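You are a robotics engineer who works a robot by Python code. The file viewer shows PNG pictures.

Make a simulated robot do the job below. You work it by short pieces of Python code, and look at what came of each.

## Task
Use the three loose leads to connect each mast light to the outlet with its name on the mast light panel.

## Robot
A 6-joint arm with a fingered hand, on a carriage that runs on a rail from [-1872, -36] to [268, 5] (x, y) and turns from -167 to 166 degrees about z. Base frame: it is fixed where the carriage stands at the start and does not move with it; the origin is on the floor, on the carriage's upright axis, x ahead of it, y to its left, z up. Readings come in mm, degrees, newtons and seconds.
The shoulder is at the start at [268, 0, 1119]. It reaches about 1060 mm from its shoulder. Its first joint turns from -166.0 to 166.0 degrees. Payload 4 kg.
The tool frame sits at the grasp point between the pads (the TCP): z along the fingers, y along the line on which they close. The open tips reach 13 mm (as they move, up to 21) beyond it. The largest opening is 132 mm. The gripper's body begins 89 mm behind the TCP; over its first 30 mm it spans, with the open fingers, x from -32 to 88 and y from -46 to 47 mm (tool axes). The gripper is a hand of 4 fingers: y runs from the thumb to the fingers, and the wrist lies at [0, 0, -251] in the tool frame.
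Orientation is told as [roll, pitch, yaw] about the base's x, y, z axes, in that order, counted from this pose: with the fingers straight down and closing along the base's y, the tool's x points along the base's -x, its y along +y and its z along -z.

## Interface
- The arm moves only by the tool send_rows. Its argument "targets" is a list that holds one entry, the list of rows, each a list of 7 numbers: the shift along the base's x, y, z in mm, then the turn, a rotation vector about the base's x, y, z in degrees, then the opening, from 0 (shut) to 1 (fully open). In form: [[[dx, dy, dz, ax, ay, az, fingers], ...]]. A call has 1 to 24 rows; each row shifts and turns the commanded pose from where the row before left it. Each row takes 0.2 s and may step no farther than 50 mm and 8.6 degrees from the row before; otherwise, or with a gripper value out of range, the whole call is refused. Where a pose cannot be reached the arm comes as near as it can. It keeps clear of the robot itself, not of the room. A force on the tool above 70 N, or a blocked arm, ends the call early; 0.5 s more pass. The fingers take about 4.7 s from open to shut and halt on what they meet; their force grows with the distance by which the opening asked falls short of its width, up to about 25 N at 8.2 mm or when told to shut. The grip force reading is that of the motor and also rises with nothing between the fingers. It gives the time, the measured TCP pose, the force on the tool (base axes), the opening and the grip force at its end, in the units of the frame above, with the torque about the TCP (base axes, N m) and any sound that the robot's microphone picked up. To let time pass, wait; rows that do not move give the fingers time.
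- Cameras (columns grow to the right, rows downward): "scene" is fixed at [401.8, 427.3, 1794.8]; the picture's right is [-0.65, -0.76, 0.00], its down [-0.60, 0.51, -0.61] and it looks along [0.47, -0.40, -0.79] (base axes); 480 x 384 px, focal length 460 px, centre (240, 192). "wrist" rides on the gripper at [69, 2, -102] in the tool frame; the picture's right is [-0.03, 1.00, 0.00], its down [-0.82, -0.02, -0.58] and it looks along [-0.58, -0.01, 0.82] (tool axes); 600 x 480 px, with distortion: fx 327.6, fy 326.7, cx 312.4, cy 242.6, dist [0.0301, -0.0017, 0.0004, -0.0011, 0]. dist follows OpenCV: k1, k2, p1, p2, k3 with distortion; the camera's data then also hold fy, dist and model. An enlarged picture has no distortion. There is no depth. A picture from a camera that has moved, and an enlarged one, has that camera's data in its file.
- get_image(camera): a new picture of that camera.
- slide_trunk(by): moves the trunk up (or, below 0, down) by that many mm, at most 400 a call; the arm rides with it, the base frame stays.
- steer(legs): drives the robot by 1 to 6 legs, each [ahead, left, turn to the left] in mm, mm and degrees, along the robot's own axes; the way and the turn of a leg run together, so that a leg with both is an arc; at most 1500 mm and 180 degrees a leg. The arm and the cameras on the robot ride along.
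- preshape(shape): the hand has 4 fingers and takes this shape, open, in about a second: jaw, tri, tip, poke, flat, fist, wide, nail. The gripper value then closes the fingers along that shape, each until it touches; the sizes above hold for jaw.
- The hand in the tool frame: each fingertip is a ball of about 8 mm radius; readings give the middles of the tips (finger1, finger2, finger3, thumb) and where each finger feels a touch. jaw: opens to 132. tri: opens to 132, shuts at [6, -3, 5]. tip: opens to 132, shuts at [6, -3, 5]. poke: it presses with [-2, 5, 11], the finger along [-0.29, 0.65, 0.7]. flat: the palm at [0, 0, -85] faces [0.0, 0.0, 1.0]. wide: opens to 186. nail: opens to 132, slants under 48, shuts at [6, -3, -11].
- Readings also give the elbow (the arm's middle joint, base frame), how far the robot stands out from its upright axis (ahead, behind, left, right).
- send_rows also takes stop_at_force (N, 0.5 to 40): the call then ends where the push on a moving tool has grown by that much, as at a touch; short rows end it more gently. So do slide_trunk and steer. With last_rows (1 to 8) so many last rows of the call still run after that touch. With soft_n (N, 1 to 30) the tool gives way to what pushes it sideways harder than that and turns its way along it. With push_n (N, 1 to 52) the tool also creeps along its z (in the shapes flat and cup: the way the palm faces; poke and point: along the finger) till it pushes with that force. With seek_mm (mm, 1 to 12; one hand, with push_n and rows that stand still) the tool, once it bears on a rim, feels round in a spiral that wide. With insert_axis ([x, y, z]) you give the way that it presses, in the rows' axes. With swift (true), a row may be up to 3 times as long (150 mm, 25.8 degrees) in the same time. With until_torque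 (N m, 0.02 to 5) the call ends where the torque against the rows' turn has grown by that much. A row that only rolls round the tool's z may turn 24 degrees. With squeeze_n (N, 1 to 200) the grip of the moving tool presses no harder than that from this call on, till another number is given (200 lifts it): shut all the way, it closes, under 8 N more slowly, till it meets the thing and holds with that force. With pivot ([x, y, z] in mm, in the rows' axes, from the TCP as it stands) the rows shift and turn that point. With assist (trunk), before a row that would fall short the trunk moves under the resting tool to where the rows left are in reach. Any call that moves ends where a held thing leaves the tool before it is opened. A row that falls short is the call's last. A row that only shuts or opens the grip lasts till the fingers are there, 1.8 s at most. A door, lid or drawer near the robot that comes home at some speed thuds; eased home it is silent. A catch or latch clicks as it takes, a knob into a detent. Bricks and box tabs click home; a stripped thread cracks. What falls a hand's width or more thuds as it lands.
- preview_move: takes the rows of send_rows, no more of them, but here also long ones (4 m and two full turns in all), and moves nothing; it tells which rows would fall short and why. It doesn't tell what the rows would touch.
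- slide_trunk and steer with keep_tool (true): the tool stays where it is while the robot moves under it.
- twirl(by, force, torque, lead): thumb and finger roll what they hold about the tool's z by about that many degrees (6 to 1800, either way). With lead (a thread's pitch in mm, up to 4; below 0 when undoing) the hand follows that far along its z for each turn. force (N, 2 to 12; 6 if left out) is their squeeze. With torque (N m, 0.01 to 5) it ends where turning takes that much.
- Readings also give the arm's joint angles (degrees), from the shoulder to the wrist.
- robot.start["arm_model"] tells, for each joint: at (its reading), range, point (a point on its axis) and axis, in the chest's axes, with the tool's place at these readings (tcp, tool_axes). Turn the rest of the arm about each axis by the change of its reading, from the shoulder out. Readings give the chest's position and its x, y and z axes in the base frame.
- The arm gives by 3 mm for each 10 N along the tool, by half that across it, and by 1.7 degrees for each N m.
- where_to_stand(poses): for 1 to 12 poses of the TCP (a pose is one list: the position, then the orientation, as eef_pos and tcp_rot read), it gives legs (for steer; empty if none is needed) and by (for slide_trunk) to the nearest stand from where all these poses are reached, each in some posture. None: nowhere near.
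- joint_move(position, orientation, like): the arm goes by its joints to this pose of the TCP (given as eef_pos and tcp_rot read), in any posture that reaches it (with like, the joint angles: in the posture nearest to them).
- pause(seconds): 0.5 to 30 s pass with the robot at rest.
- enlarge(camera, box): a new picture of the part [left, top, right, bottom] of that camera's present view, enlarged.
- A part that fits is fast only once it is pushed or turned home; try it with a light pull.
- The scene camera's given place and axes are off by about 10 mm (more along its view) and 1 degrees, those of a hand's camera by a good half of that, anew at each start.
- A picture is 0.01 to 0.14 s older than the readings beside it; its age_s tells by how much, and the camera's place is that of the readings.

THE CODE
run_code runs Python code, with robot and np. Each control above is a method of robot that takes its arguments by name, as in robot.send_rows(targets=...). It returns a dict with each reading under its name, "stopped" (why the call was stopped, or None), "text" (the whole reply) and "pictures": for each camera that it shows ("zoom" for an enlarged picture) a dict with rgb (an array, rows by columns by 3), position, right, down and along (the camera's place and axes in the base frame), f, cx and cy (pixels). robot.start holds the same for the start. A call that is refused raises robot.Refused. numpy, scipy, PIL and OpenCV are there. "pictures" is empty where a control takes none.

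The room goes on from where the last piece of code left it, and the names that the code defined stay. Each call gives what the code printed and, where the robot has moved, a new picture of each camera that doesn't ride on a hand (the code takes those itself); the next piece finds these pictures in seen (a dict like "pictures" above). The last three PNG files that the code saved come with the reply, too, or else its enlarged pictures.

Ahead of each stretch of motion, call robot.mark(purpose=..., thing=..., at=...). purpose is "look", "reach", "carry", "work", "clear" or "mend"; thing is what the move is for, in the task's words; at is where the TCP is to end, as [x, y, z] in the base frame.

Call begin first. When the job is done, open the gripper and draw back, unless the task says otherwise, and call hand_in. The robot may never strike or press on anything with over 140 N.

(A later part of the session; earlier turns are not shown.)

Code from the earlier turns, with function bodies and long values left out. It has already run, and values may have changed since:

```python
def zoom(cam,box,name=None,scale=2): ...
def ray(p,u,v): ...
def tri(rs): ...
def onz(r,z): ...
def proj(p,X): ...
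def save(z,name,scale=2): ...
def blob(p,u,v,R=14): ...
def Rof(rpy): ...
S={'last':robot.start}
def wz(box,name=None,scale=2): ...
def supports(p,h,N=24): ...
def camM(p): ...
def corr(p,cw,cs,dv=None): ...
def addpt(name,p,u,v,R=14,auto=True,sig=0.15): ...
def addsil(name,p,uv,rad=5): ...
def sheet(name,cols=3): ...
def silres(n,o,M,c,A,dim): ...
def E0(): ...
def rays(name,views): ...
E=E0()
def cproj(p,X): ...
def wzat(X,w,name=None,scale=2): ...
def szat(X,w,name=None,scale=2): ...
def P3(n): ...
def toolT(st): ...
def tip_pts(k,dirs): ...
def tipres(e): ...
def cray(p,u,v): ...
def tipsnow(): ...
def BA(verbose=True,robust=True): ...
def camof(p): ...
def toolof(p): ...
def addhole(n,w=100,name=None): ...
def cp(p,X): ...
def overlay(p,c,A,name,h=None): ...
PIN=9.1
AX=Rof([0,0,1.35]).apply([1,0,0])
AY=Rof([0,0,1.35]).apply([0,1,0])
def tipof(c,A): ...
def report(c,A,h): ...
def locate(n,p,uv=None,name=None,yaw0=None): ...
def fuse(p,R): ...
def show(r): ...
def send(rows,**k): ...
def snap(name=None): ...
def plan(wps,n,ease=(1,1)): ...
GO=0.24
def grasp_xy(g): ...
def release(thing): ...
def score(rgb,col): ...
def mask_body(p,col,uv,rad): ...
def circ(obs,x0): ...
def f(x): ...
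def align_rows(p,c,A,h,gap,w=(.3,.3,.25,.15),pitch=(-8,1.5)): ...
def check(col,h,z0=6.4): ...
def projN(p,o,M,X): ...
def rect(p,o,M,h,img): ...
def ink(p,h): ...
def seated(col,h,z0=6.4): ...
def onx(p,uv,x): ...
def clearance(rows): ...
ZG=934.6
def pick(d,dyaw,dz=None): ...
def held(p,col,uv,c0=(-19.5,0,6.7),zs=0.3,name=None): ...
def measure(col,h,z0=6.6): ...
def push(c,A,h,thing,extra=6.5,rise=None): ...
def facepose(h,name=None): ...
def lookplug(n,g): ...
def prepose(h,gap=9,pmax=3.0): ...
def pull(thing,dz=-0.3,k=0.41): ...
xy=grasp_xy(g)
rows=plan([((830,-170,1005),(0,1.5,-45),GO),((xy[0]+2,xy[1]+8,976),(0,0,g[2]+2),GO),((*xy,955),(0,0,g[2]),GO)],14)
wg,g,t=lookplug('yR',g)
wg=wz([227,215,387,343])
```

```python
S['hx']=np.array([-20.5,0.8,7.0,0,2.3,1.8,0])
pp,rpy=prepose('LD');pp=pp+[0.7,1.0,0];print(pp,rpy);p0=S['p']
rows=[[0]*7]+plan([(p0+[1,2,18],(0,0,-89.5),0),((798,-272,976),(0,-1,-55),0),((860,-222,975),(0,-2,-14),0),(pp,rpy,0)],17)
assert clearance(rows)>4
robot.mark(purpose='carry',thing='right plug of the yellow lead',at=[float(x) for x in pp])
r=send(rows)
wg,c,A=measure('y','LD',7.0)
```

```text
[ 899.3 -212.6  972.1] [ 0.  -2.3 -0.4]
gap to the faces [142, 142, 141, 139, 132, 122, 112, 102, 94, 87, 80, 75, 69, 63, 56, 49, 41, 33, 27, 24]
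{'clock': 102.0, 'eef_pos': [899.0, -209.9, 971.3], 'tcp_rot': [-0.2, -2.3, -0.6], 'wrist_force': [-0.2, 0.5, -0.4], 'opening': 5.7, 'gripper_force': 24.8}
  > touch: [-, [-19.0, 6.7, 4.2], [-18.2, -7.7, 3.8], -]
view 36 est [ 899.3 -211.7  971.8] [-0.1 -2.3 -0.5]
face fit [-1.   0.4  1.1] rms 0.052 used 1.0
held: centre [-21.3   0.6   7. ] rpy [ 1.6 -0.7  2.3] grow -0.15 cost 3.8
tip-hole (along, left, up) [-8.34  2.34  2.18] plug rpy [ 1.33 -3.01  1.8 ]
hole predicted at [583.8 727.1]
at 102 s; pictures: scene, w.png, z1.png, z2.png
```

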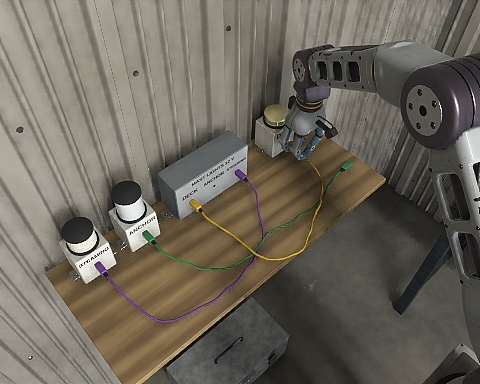

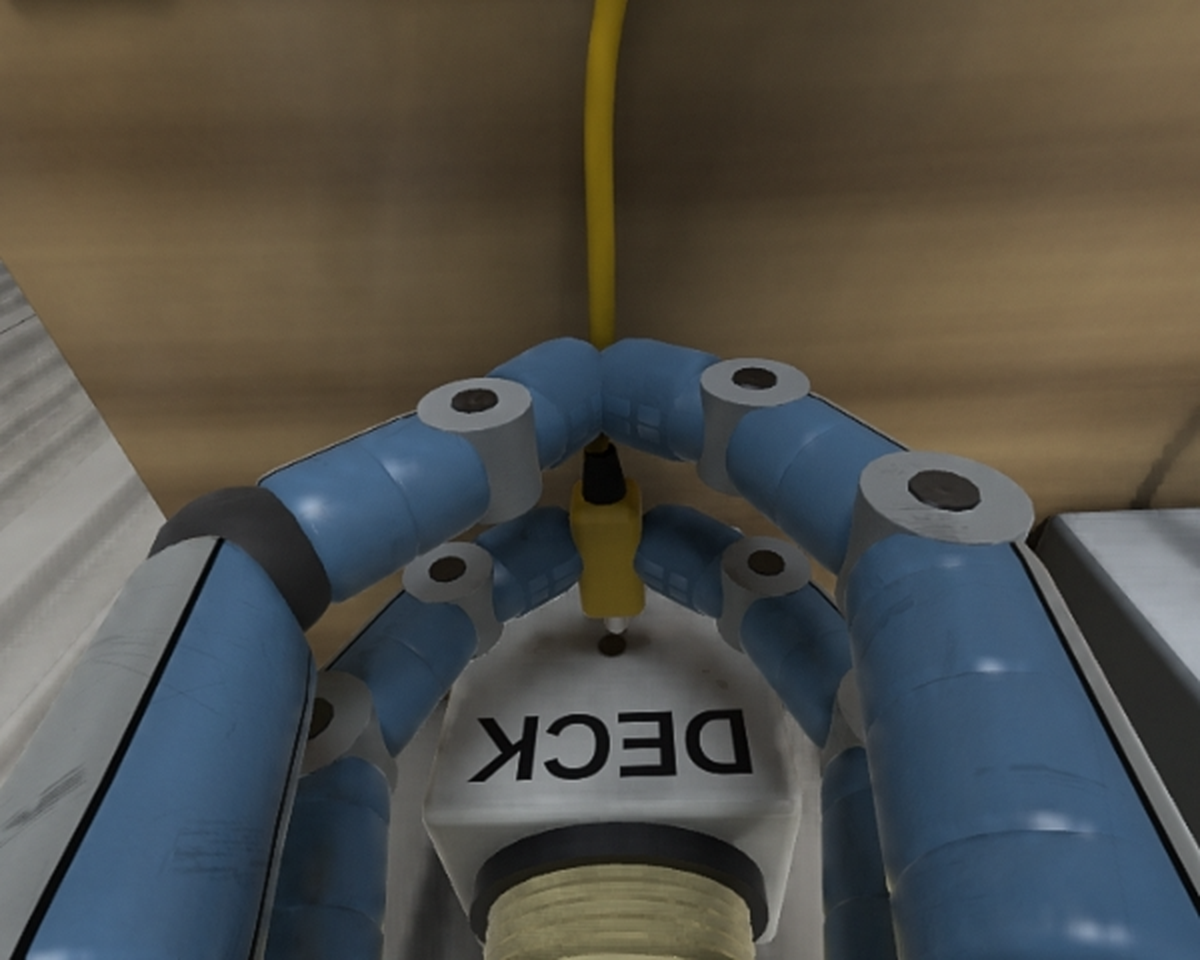

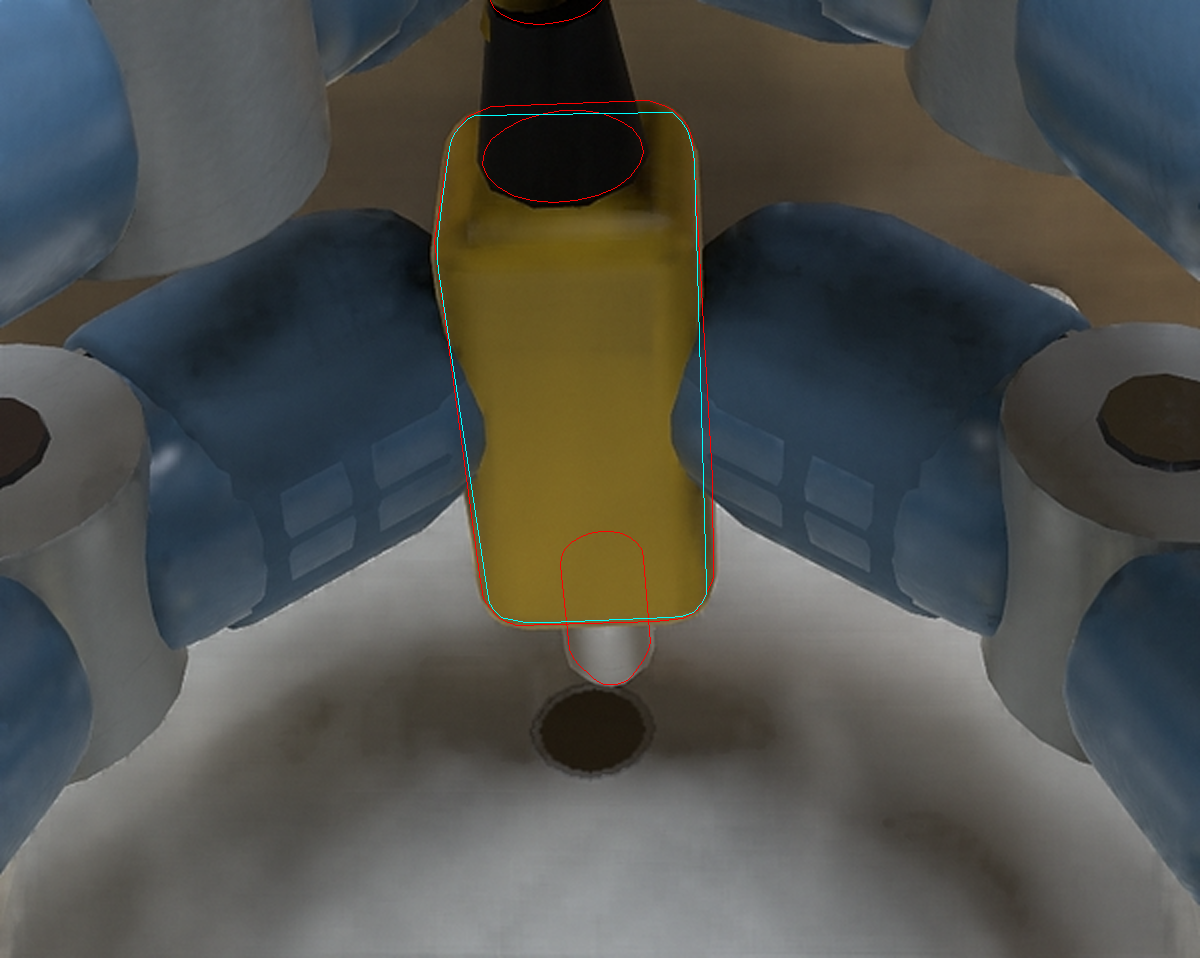

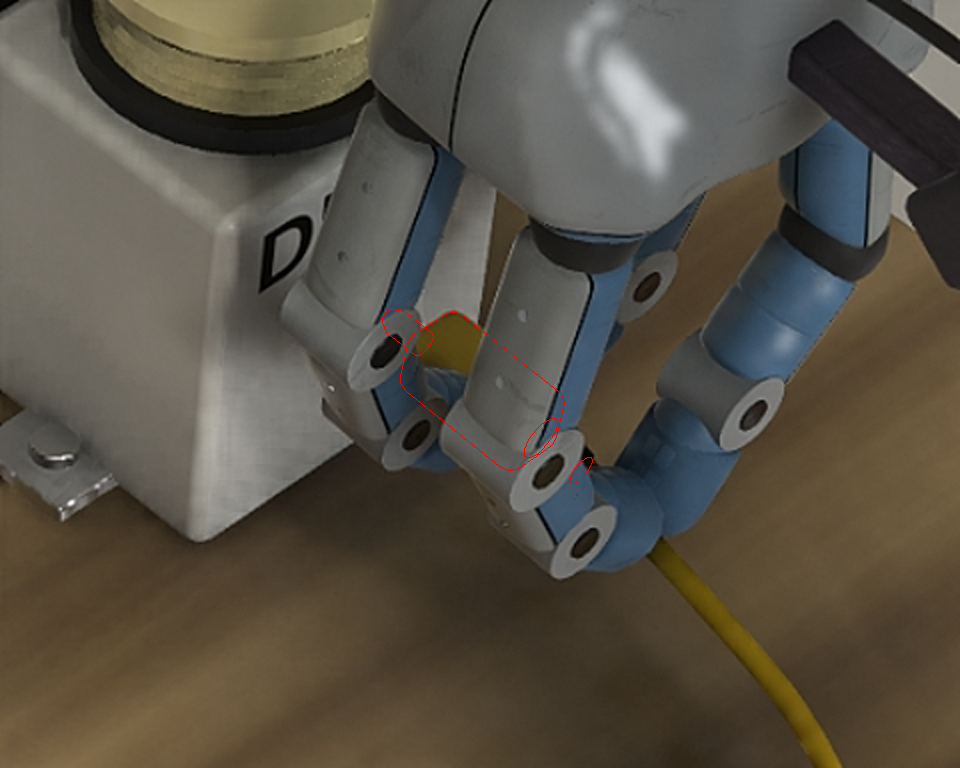

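```python
A2=Rof([0,-1.8,1.6]).as_matrix();c2=E['LD']-7.5*AX+1.7*AY+[0,0,0.95]-A2[:,0]*(E['dim'][0]/2+PIN)
r=push(c2,A2,'LD','yellow plug into the DECK light',extra=6.2)
wg,c,A=seated('y','LD',7.0)
if 'snap' in r['text'] and not r['stopped']:
    r=pull('the yellow plug in the DECK light')
    wg,c,A=seated('y','LD',7.0)
sR=zoom('scene',[295,130,395,210],'z2.png')
g=locate('gR',sR,uv=((346-295)*4.8,(166-130)*4.8))
zoom('scene',[80,100,400,356],'z3.png');
```

```text
{'clock': 105.1, 'eef_pos': [918.7, -211.9, 971.6], 'tcp_rot': [-0.1, -1.8, -0.7], 'wrist_force': [-12.4, 0.2, -0.2], 'opening': 5.7, 'gripper_force': 24.4}
  > mean force: [-12.71, 0.4, -0.27]
  > touch: [-, [-19.1, 6.5, 3.6], [-18.4, -8.1, 4.8], -]
  > heard: snap
view 37 est [ 922.1 -212.8  971.5] [-0.1 -2.3 -0.5]
face fit [-1.4  0.1  1.6] rms 0.153 used 0.81
held: centre [-20.3   0.6   7.1] rpy [1.5 0.2 3.6] grow -0.18 cost 2.1
tip-hole (along, left, up) [8.12 0.94 1.18] plug rpy [ 1.19 -1.62  2.88]
{'clock': 106.6, 'eef_pos': [917.9, -212.6, 970.5], 'tcp_rot': [-0.2, -2.4, -0.6], 'wrist_force': [0.6, 2.4, -1.2], 'opening': 5.7, 'gripper_force': 25.1}
  > mean force: [1.42, 1.92, -0.5]
  > touch: [-, [-19.4, 6.8, 4.3], [-18.1, -6.7, 5.2], -]
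view 38 est [ 916.7 -213.   971. ] [-0.1 -2.3 -0.5]
face fit [-3.2  0.5  1.6] rms 0.112 used 0.8
held: centre [-21.    0.9   7.1] rpy [1.7 0.3 3.7] grow -0.19 cost 2.2
tip-hole (along, left, up) [8.05 0.96 1.33] plug rpy [ 1.31 -2.05  3.16]
gR [ 808.5 -295.1  -84.7] cost 9.0
at 107 s; pictures: scene, z1.png, z2.png, z3.png
```

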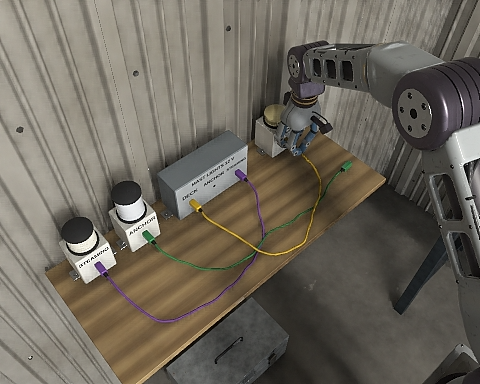

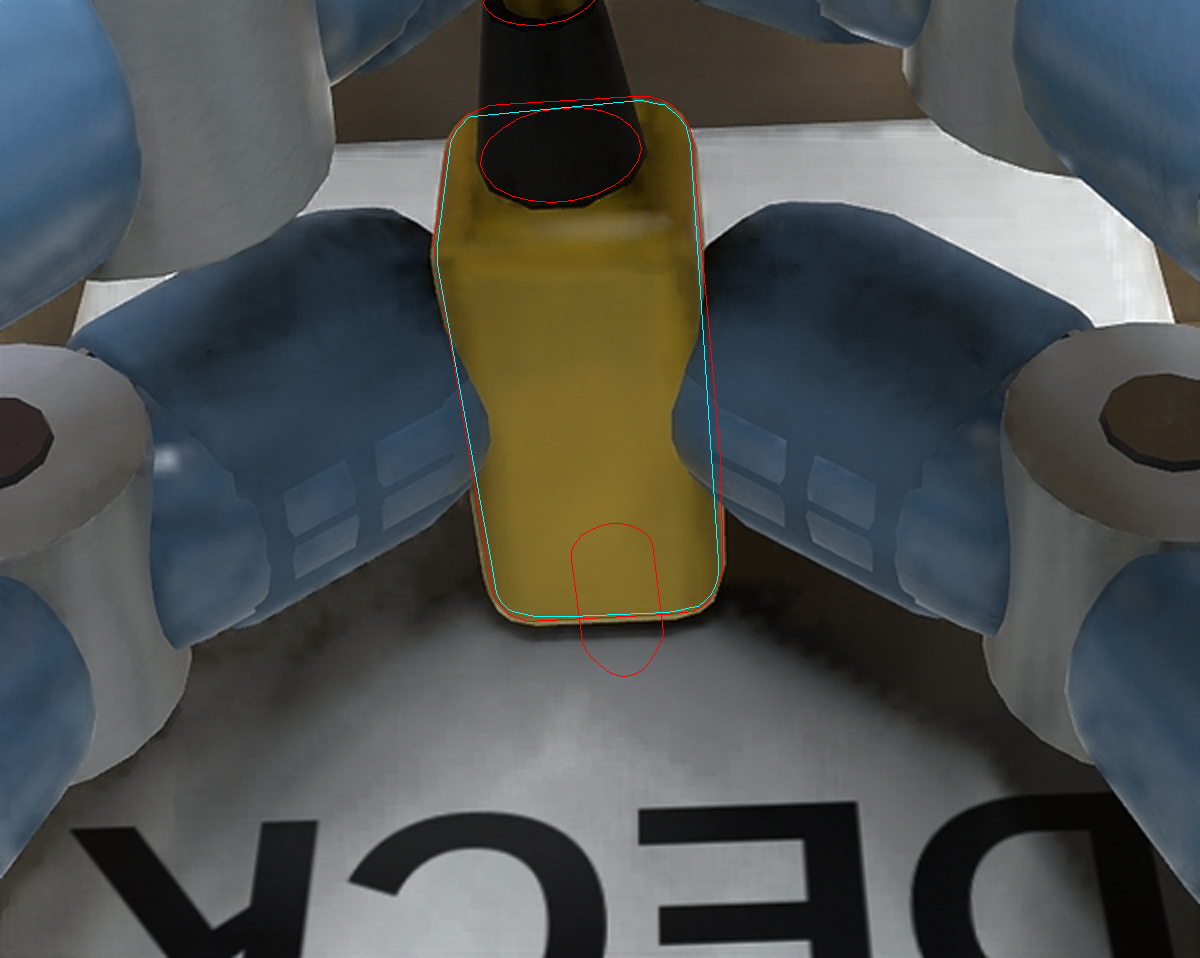

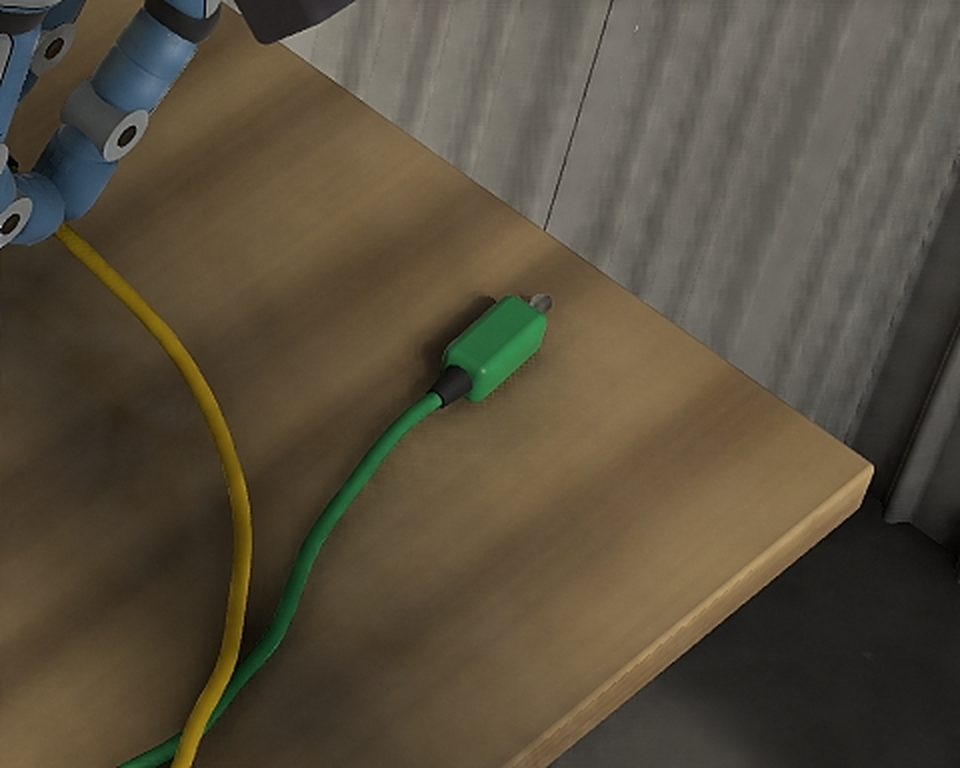

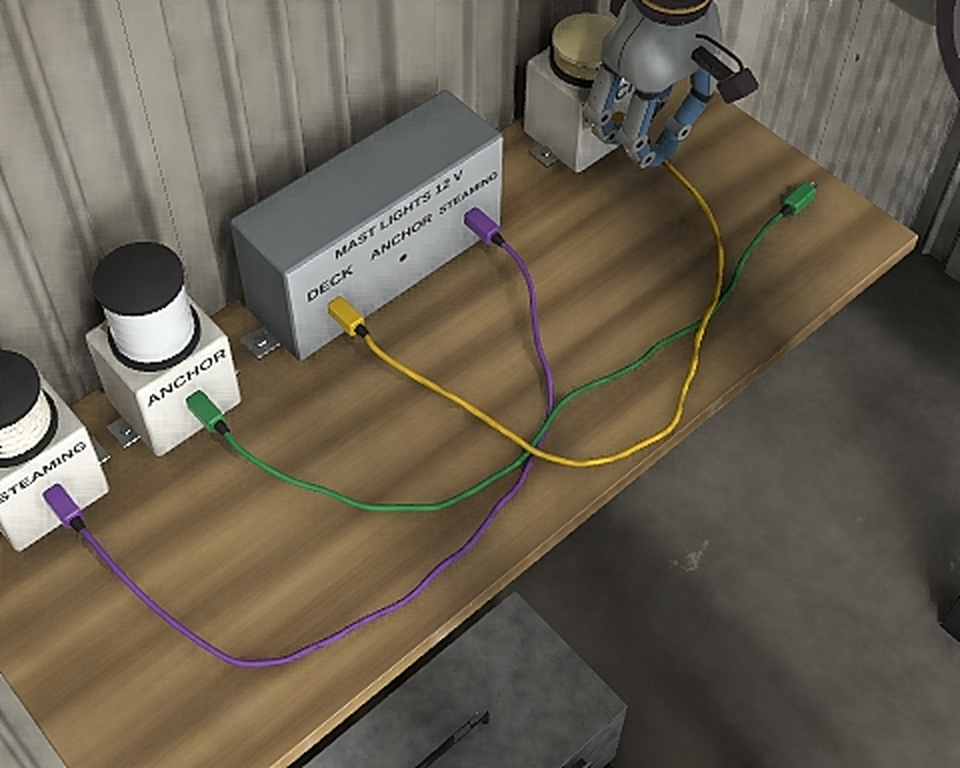

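```python
release('right plug of the yellow lead')
xy=grasp_xy(g)+[0.3,0.5]
rows=plan([((850,-250,1002),(0,-1,-45),GO),((xy[0]+3,xy[1]+2,976),(0,0,g[2]+3),GO),((*xy,955),(0,0,g[2]),GO)],14)
assert clearance(rows)>4
robot.mark(purpose='reach',thing='right plug of the green lead',at=[float(xy[0]),float(xy[1]),ZG])
r=send(rows)
wg,g,t=lookplug('gR',g)
```

```text
{'clock': 108.7, 'eef_pos': [902.1, -211.5, 1003.9], 'tcp_rot': [-0.1, -2.5, -0.6], 'wrist_force': [-0.5, -0.5, -0.7], 'opening': 32.1, 'gripper_force': 0.1}
gap to the faces [23, 24, 26, 28, 32, 36, 41, 47, 55, 63, 73, 80, 85, 88, 89]
{'clock': 112.2, 'eef_pos': [807.0, -273.1, 955.1], 'tcp_rot': [0.0, 0.1, -84.7], 'wrist_force': [-0.7, -0.7, 0.6], 'opening': 32.1, 'gripper_force': 0.1}
view 39 est [ 806.9 -275.   955. ] [ -0.    0.  -84.7]
gR [ 808.9 -296.5  -84.7] cost 0.5
to go [ 0.8 -0.9] [ 806.3 -276.2  954.7] [[ 829. -255.  950.]
 [ 833. -291.  950.]
 [ 785. -296.  950.]
 [ 782. -259.  950.]]
at 112 s; pictures: scene, w.png, z1.png
```

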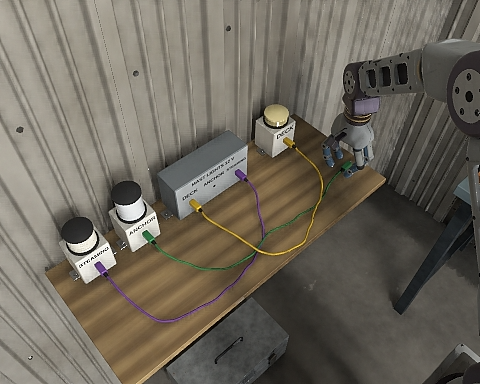

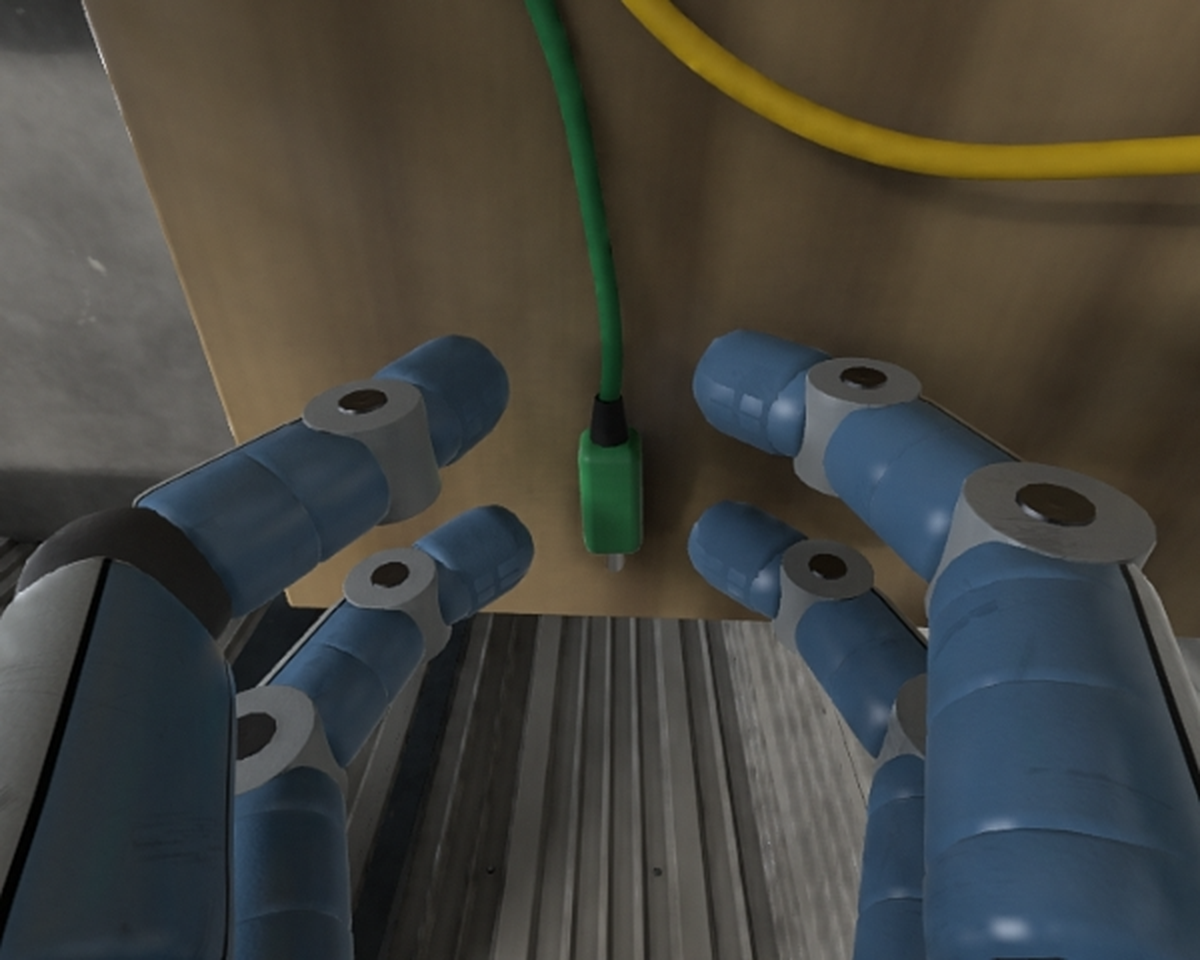

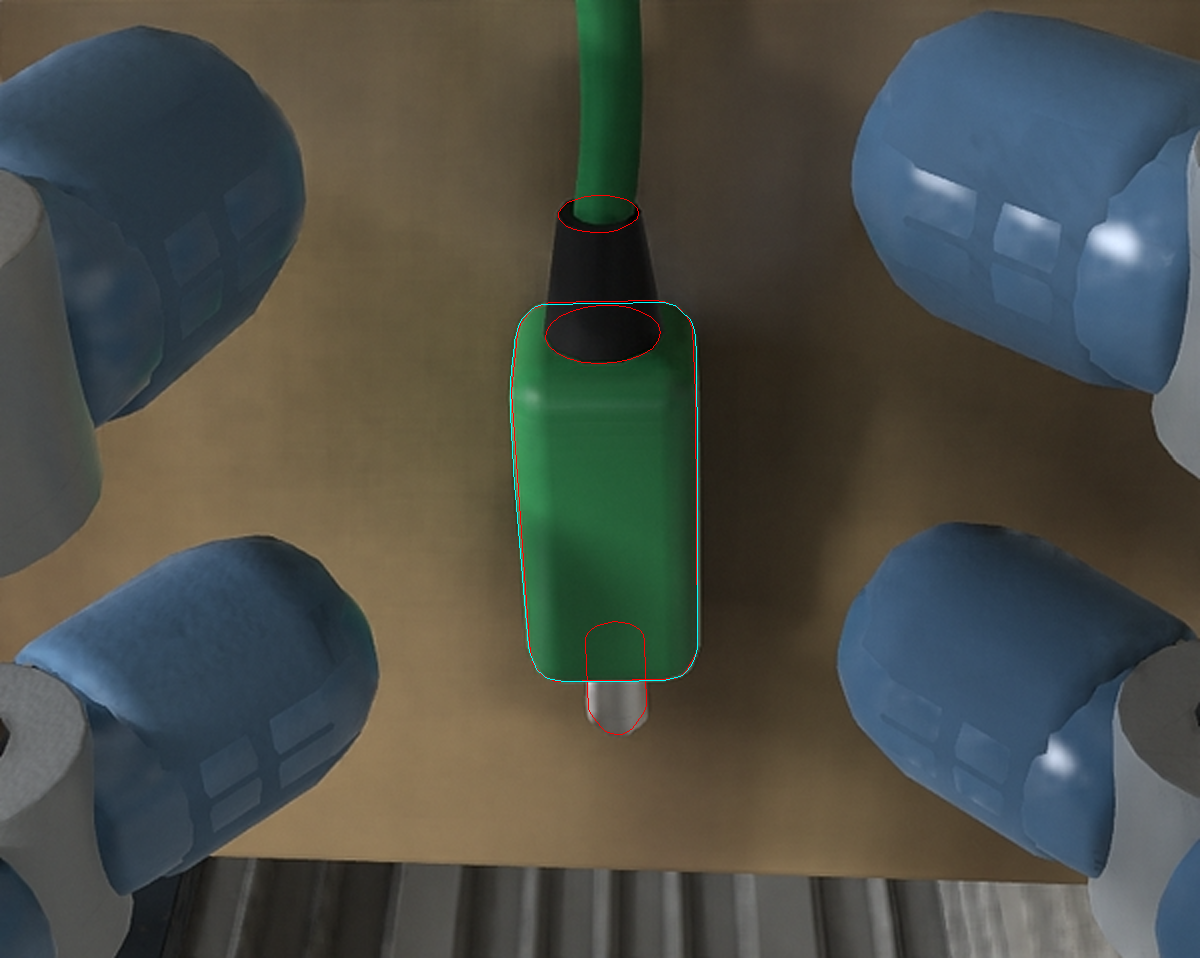

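```python
r=pick((0.3,-1.0),0,dz=-20.2)
r=send([[0]*7]);print(r['fingertips'])
w=snap();wg=wz([227,215,387,343]);c,A=held(wg,'g',(288,220),name='z1.png',zs=0.2);print(tipsnow())
sc=zoom('scene',[80,100,400,356],'z3.png')
for n,L in (('green',[(225,432),(280,475),(370,507),(440,505),(525,455),(560,400),(640,360),(700,322),(738,270),(782,212)]),('yellow',[(365,335),(440,390),(530,450),(590,463),(675,425),(700,335),(721,250),(700,195),(665,160)])):
    print(n,[onz(cray(sc,u/2,v/2),925)[:2].round().tolist() for u,v in L])
```

```text
{'clock': 115.1, 'eef_pos': [807.8, -276.1, 934.9], 'tcp_rot': [-0.1, 0.1, -84.6], 'wrist_force': [0.3, -0.2, 0.3], 'opening': 9.6, 'gripper_force': 12.2}
  > mean force: [0.32, 0.09, -0.15]
  > touch: [-, [-19.0, 7.2, 3.9], [-17.7, -7.1, 5.6], -]
[[17.5, 5.8, 3.3], [-18.5, 12.9, 3.8], [-17.4, -11.6, 5.2], [19.3, -8.5, 3.2]]
{'clock': 115.8, 'eef_pos': [807.8, -276.1, 935.0], 'tcp_rot': [-0.1, 0.1, -84.6], 'wrist_force': [0.8, 1.1, -0.8], 'opening': 8.5, 'gripper_force': 25.2}
  > mean force: [0.37, 0.38, 0.06]
  > touch: [-, [-19.2, 6.9, 4.7], [-18.1, -6.8, 5.6], -]
[[18.7, 4.2, 2.0], [-18.3, 11.4, 4.5], [-17.4, -11.6, 5.2], [17.8, -6.9, 2.9]]
view 40 est [ 807.3 -276.2  934.8] [ -0.1   0.1 -84.6]
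held: centre [-19.7   0.8   6.7] rpy [2.5 0.8 1.7] grow 0.11 cost 14.2
[[ 810. -258.  933.]
 [ 821. -293.  931.]
 [ 797. -295.  930.]
 [ 799. -259.  932.]]
green [[930.0, 202.0], [874.0, 192.0], [812.0, 159.0], [781.0, 120.0], [773.0, 46.0], [791.0, -6.0], [779.0, -77.0], [774.0, -139.0], [791.0, -201.0], [809.0, -275.0]]
yellow [[933.0, 69.0], [856.0, 57.0], [773.0, 41.0], [737.0, 15.0], [720.0, -56.0], [765.0, -130.0], [814.0, -206.0], [867.0, -236.0], [914.0, -242.0]]
at 118 s; pictures: scene, z1.png, z3.png
```

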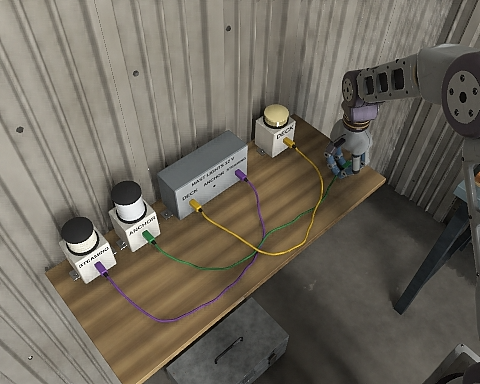

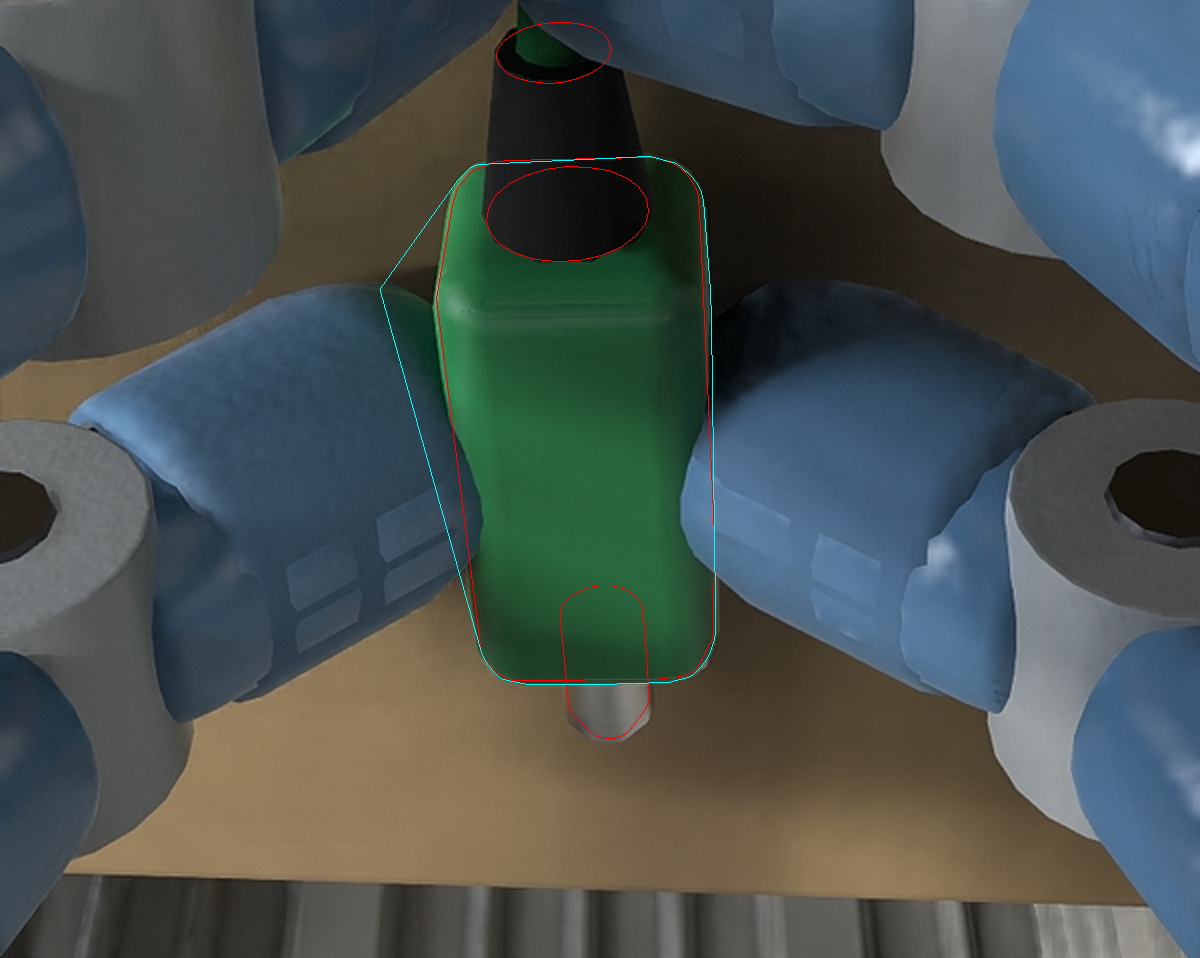

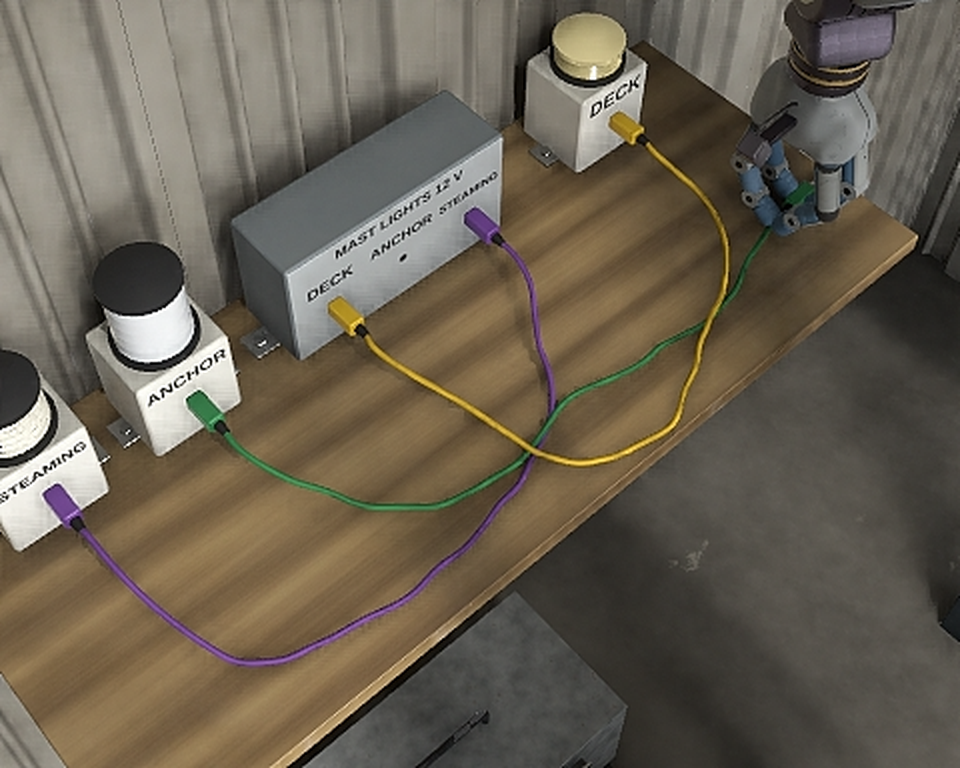

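```python
S['hx'][[1,3,5]]=[1.0,0,1.3]
pp,rpy=prepose('PA');print(pp,rpy);p0=S['p']
robot.mark(purpose='carry',thing='right plug of the green lead',at=[float(x) for x in pp])
r=send(plan([(p0+[-3,1,15],(0,0,-84),0),((735,-232,958),(0,0,-62),0),((700,-150,972),(0,0,-45),0)],13))
sc=zoom('scene',[80,100,400,356],'z3.png');w=snap('w.png')
```

```text
[894.8  16.5 972.4] [ 0.  -0.8  0.1]
{'clock': 120.8, 'eef_pos': [699.7, -152.1, 973.3], 'tcp_rot': [-0.1, -0.1, -45.2], 'wrist_force': [0.8, -0.1, 0.1], 'opening': 8.3, 'gripper_force': 24.7}
  > touch: [-, [-18.7, 7.0, 4.1], [-17.5, -6.3, 4.8], -]
view 41 est [ 699.8 -151.3  972.1] [ -0.   -0.  -45.1]
at 122 s; pictures: scene, z3.png, w.png
```

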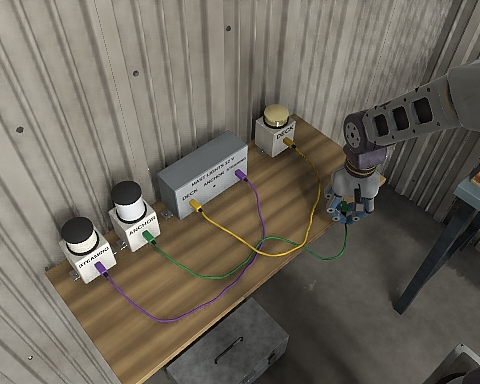

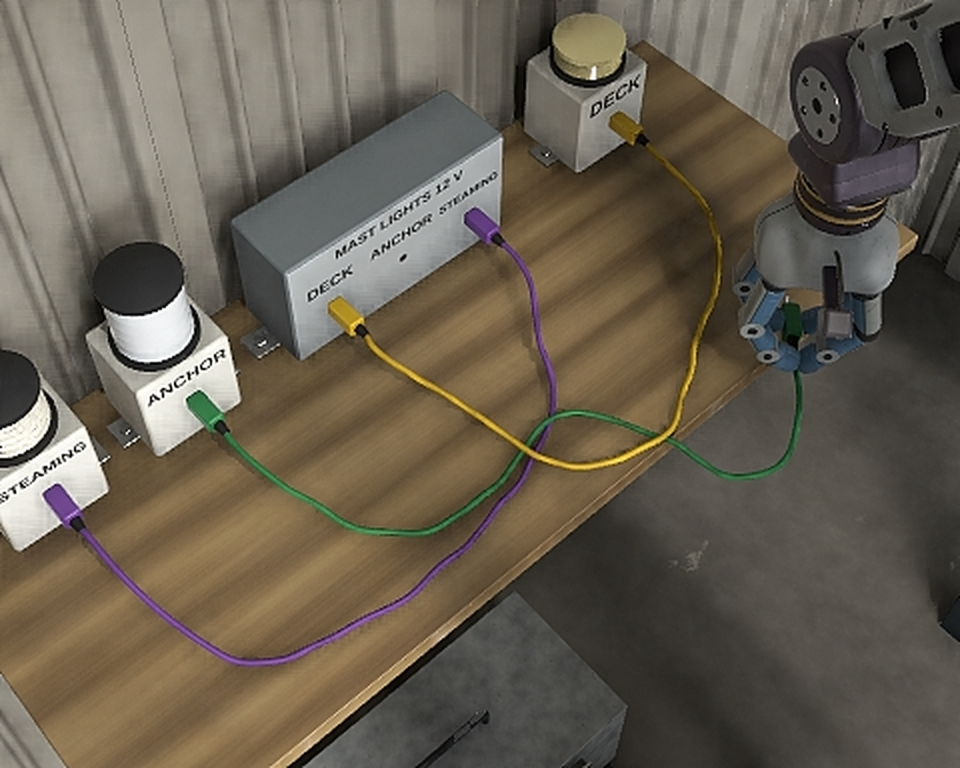

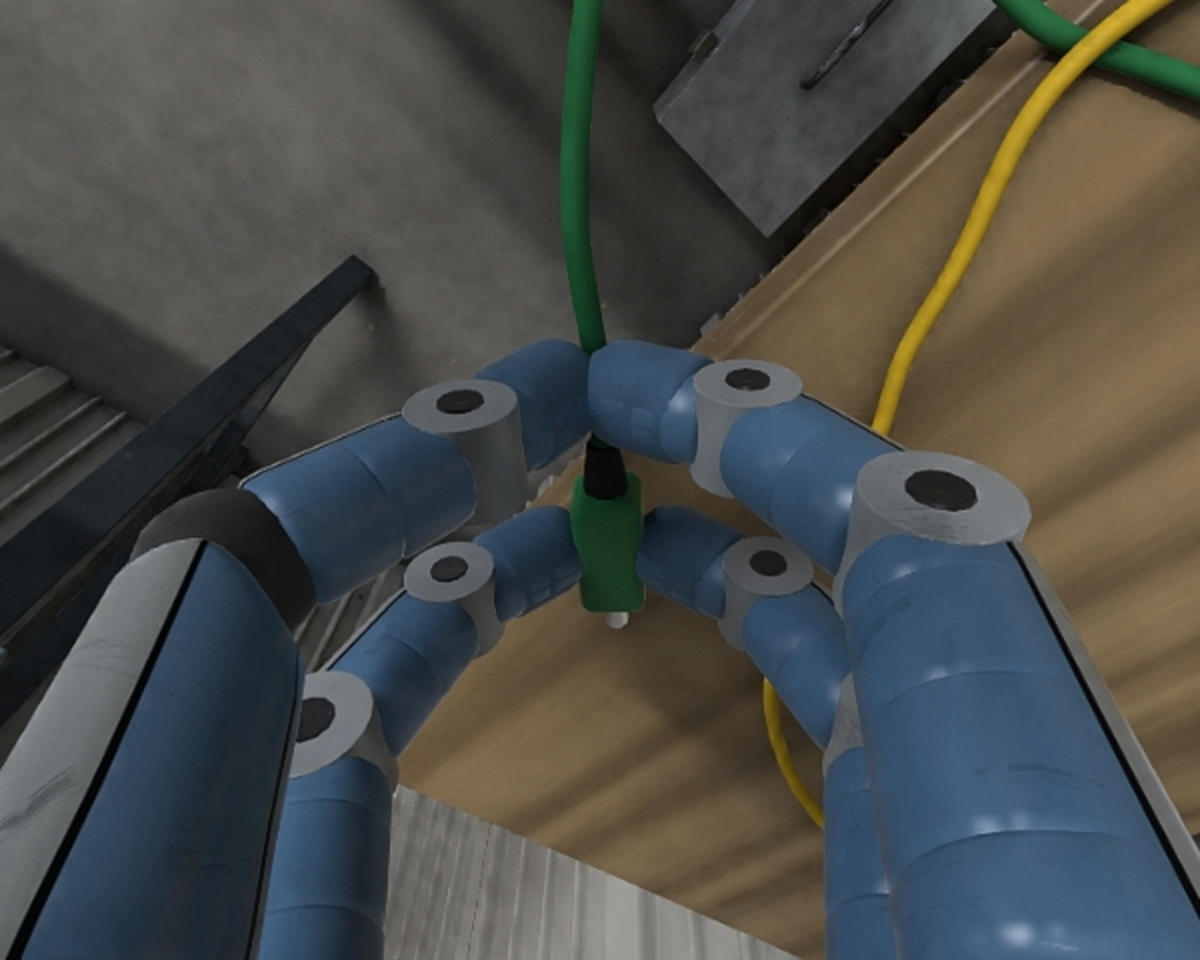

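```python
rows=plan([((680,-70,980),(0,0,-24),0),((715,8,988),(0,-0.3,-5),0),((820,17,980),(0,-0.7,0),0),(pp+[0.7,0.6,0],rpy,0)],16)
assert clearance(rows)>4
r=send(rows)
wg,c,A=measure('g','PA',6.7)
sc=zoom('scene',[80,100,400,356],'z3.png')
```

```text
gap to the faces [195, 203, 211, 217, 220, 215, 204, 189, 165, 136, 106, 78, 55, 38, 26, 21]
{'clock': 128.0, 'eef_pos': [896.0, 18.4, 972.3], 'tcp_rot': [0.2, -0.5, -0.1], 'wrist_force': [-0.3, 0.3, 0.1], 'opening': 7.8, 'gripper_force': 24.6}
  > touch: [-, [-18.9, 7.2, 3.7], [-18.0, -6.8, 4.8], -]
view 42 est [895.7  18.  972. ] [ 0.1 -0.7  0. ]
face fit [-1.4 -0.1  2.2] rms 0.016 used 1.0
held: centre [-19.8   0.7   6.7] rpy [ 1.8 -0.   1.9] grow 0.1 cost 1.1
tip-hole (along, left, up) [-9.41  2.54  0.85] plug rpy [ 2.04 -0.58  1.88]
hole predicted at [579.  743.3]
at 130 s; pictures: scene, z1.png, z2.png, z3.png
```

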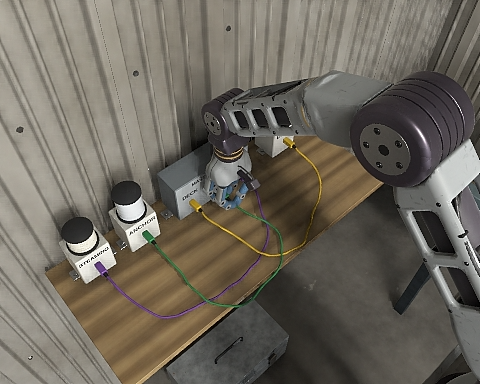

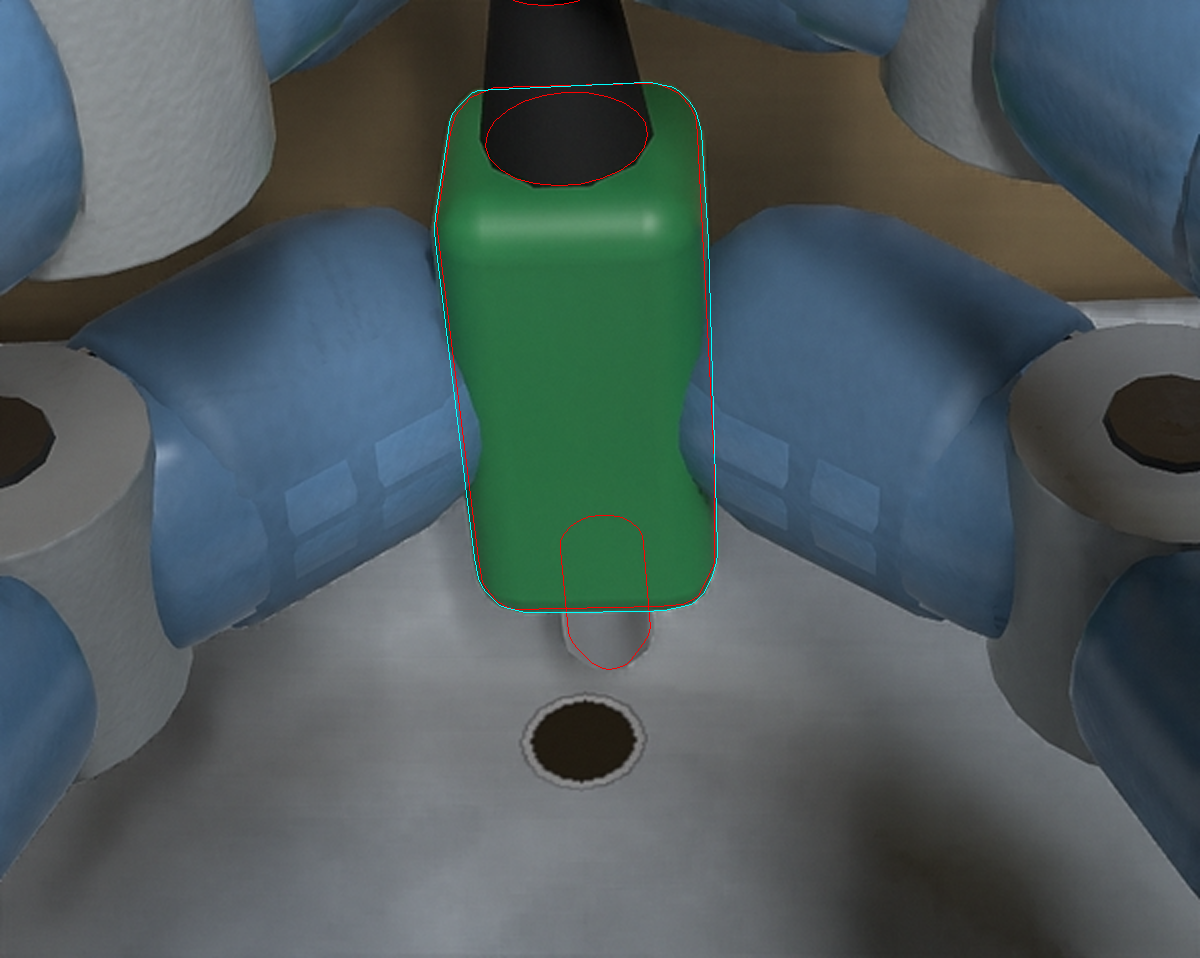

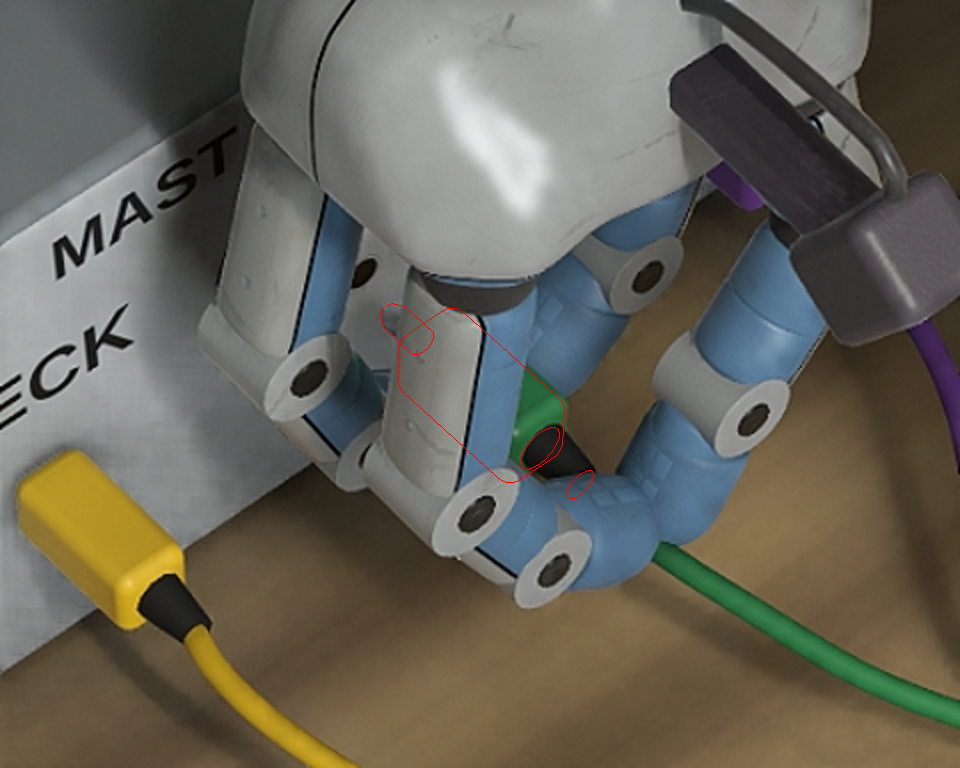

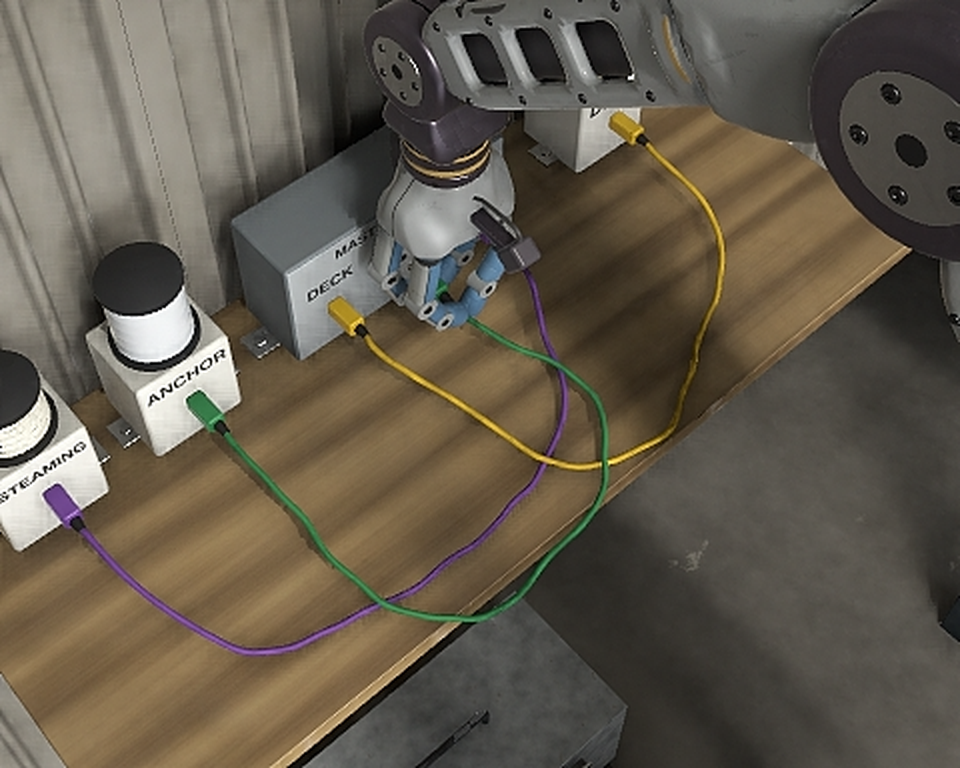

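```python
r=push(c-0.4*AY+[0.35,0,-0.25],A,'PA',"green plug into the panel's ANCHOR outlet",extra=6.2)
wg,c,A=seated('g','PA',6.7)
if 'snap' in r['text'] and not r['stopped']:
    r=pull("the green plug in the panel's ANCHOR outlet")
    wg,c,A=seated('g','PA',6.7)
```

```text
{'clock': 133.1, 'eef_pos': [915.8, 17.0, 971.3], 'tcp_rot': [0.3, -0.1, 0.1], 'wrist_force': [-14.5, 1.4, -0.5], 'opening': 7.7, 'gripper_force': 25.1}
  > mean force: [-14.47, 1.85, -0.25]
  > touch: [-, [-19.4, 7.2, 4.7], [-17.5, -7.5, 4.0], -]
  > heard: snap
view 43 est [920.1  16.5 971.5] [ 0.1 -0.7  0. ]
face fit [-2.3  1.   1.5] rms 0.106 used 0.73
held: centre [-19.    1.    6.7] rpy [ 1.2 -0.3  2.6] grow 0.11 cost 1.4
tip-hole (along, left, up) [ 9.17  0.43 -0.07] plug rpy [ 1.43 -0.47  2.65]
{'clock': 134.6, 'eef_pos': [914.6, 15.9, 971.9], 'tcp_rot': [0.3, -0.6, 0.1], 'wrist_force': [1.4, 2.9, -2.2], 'opening': 7.5, 'gripper_force': 25.3}
  > mean force: [1.12, 2.65, -2.94]
  > touch: [-, [-18.6, 7.5, 4.0], [-18.3, -6.9, 5.3], -]
view 44 est [913.   16.3 971.2] [ 0.1 -0.7  0. ]
face fit [-2.6  0.1  0.8] rms 0.098 used 0.73
held: centre [-19.6   1.1   6.7] rpy [ 1.3 -0.   3.1] grow 0.09 cost 1.7
tip-hole (along, left, up) [9.03 0.47 0.08] plug rpy [ 1.51 -0.63  3.22]
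at 135 s; pictures: scene, z1.png
```

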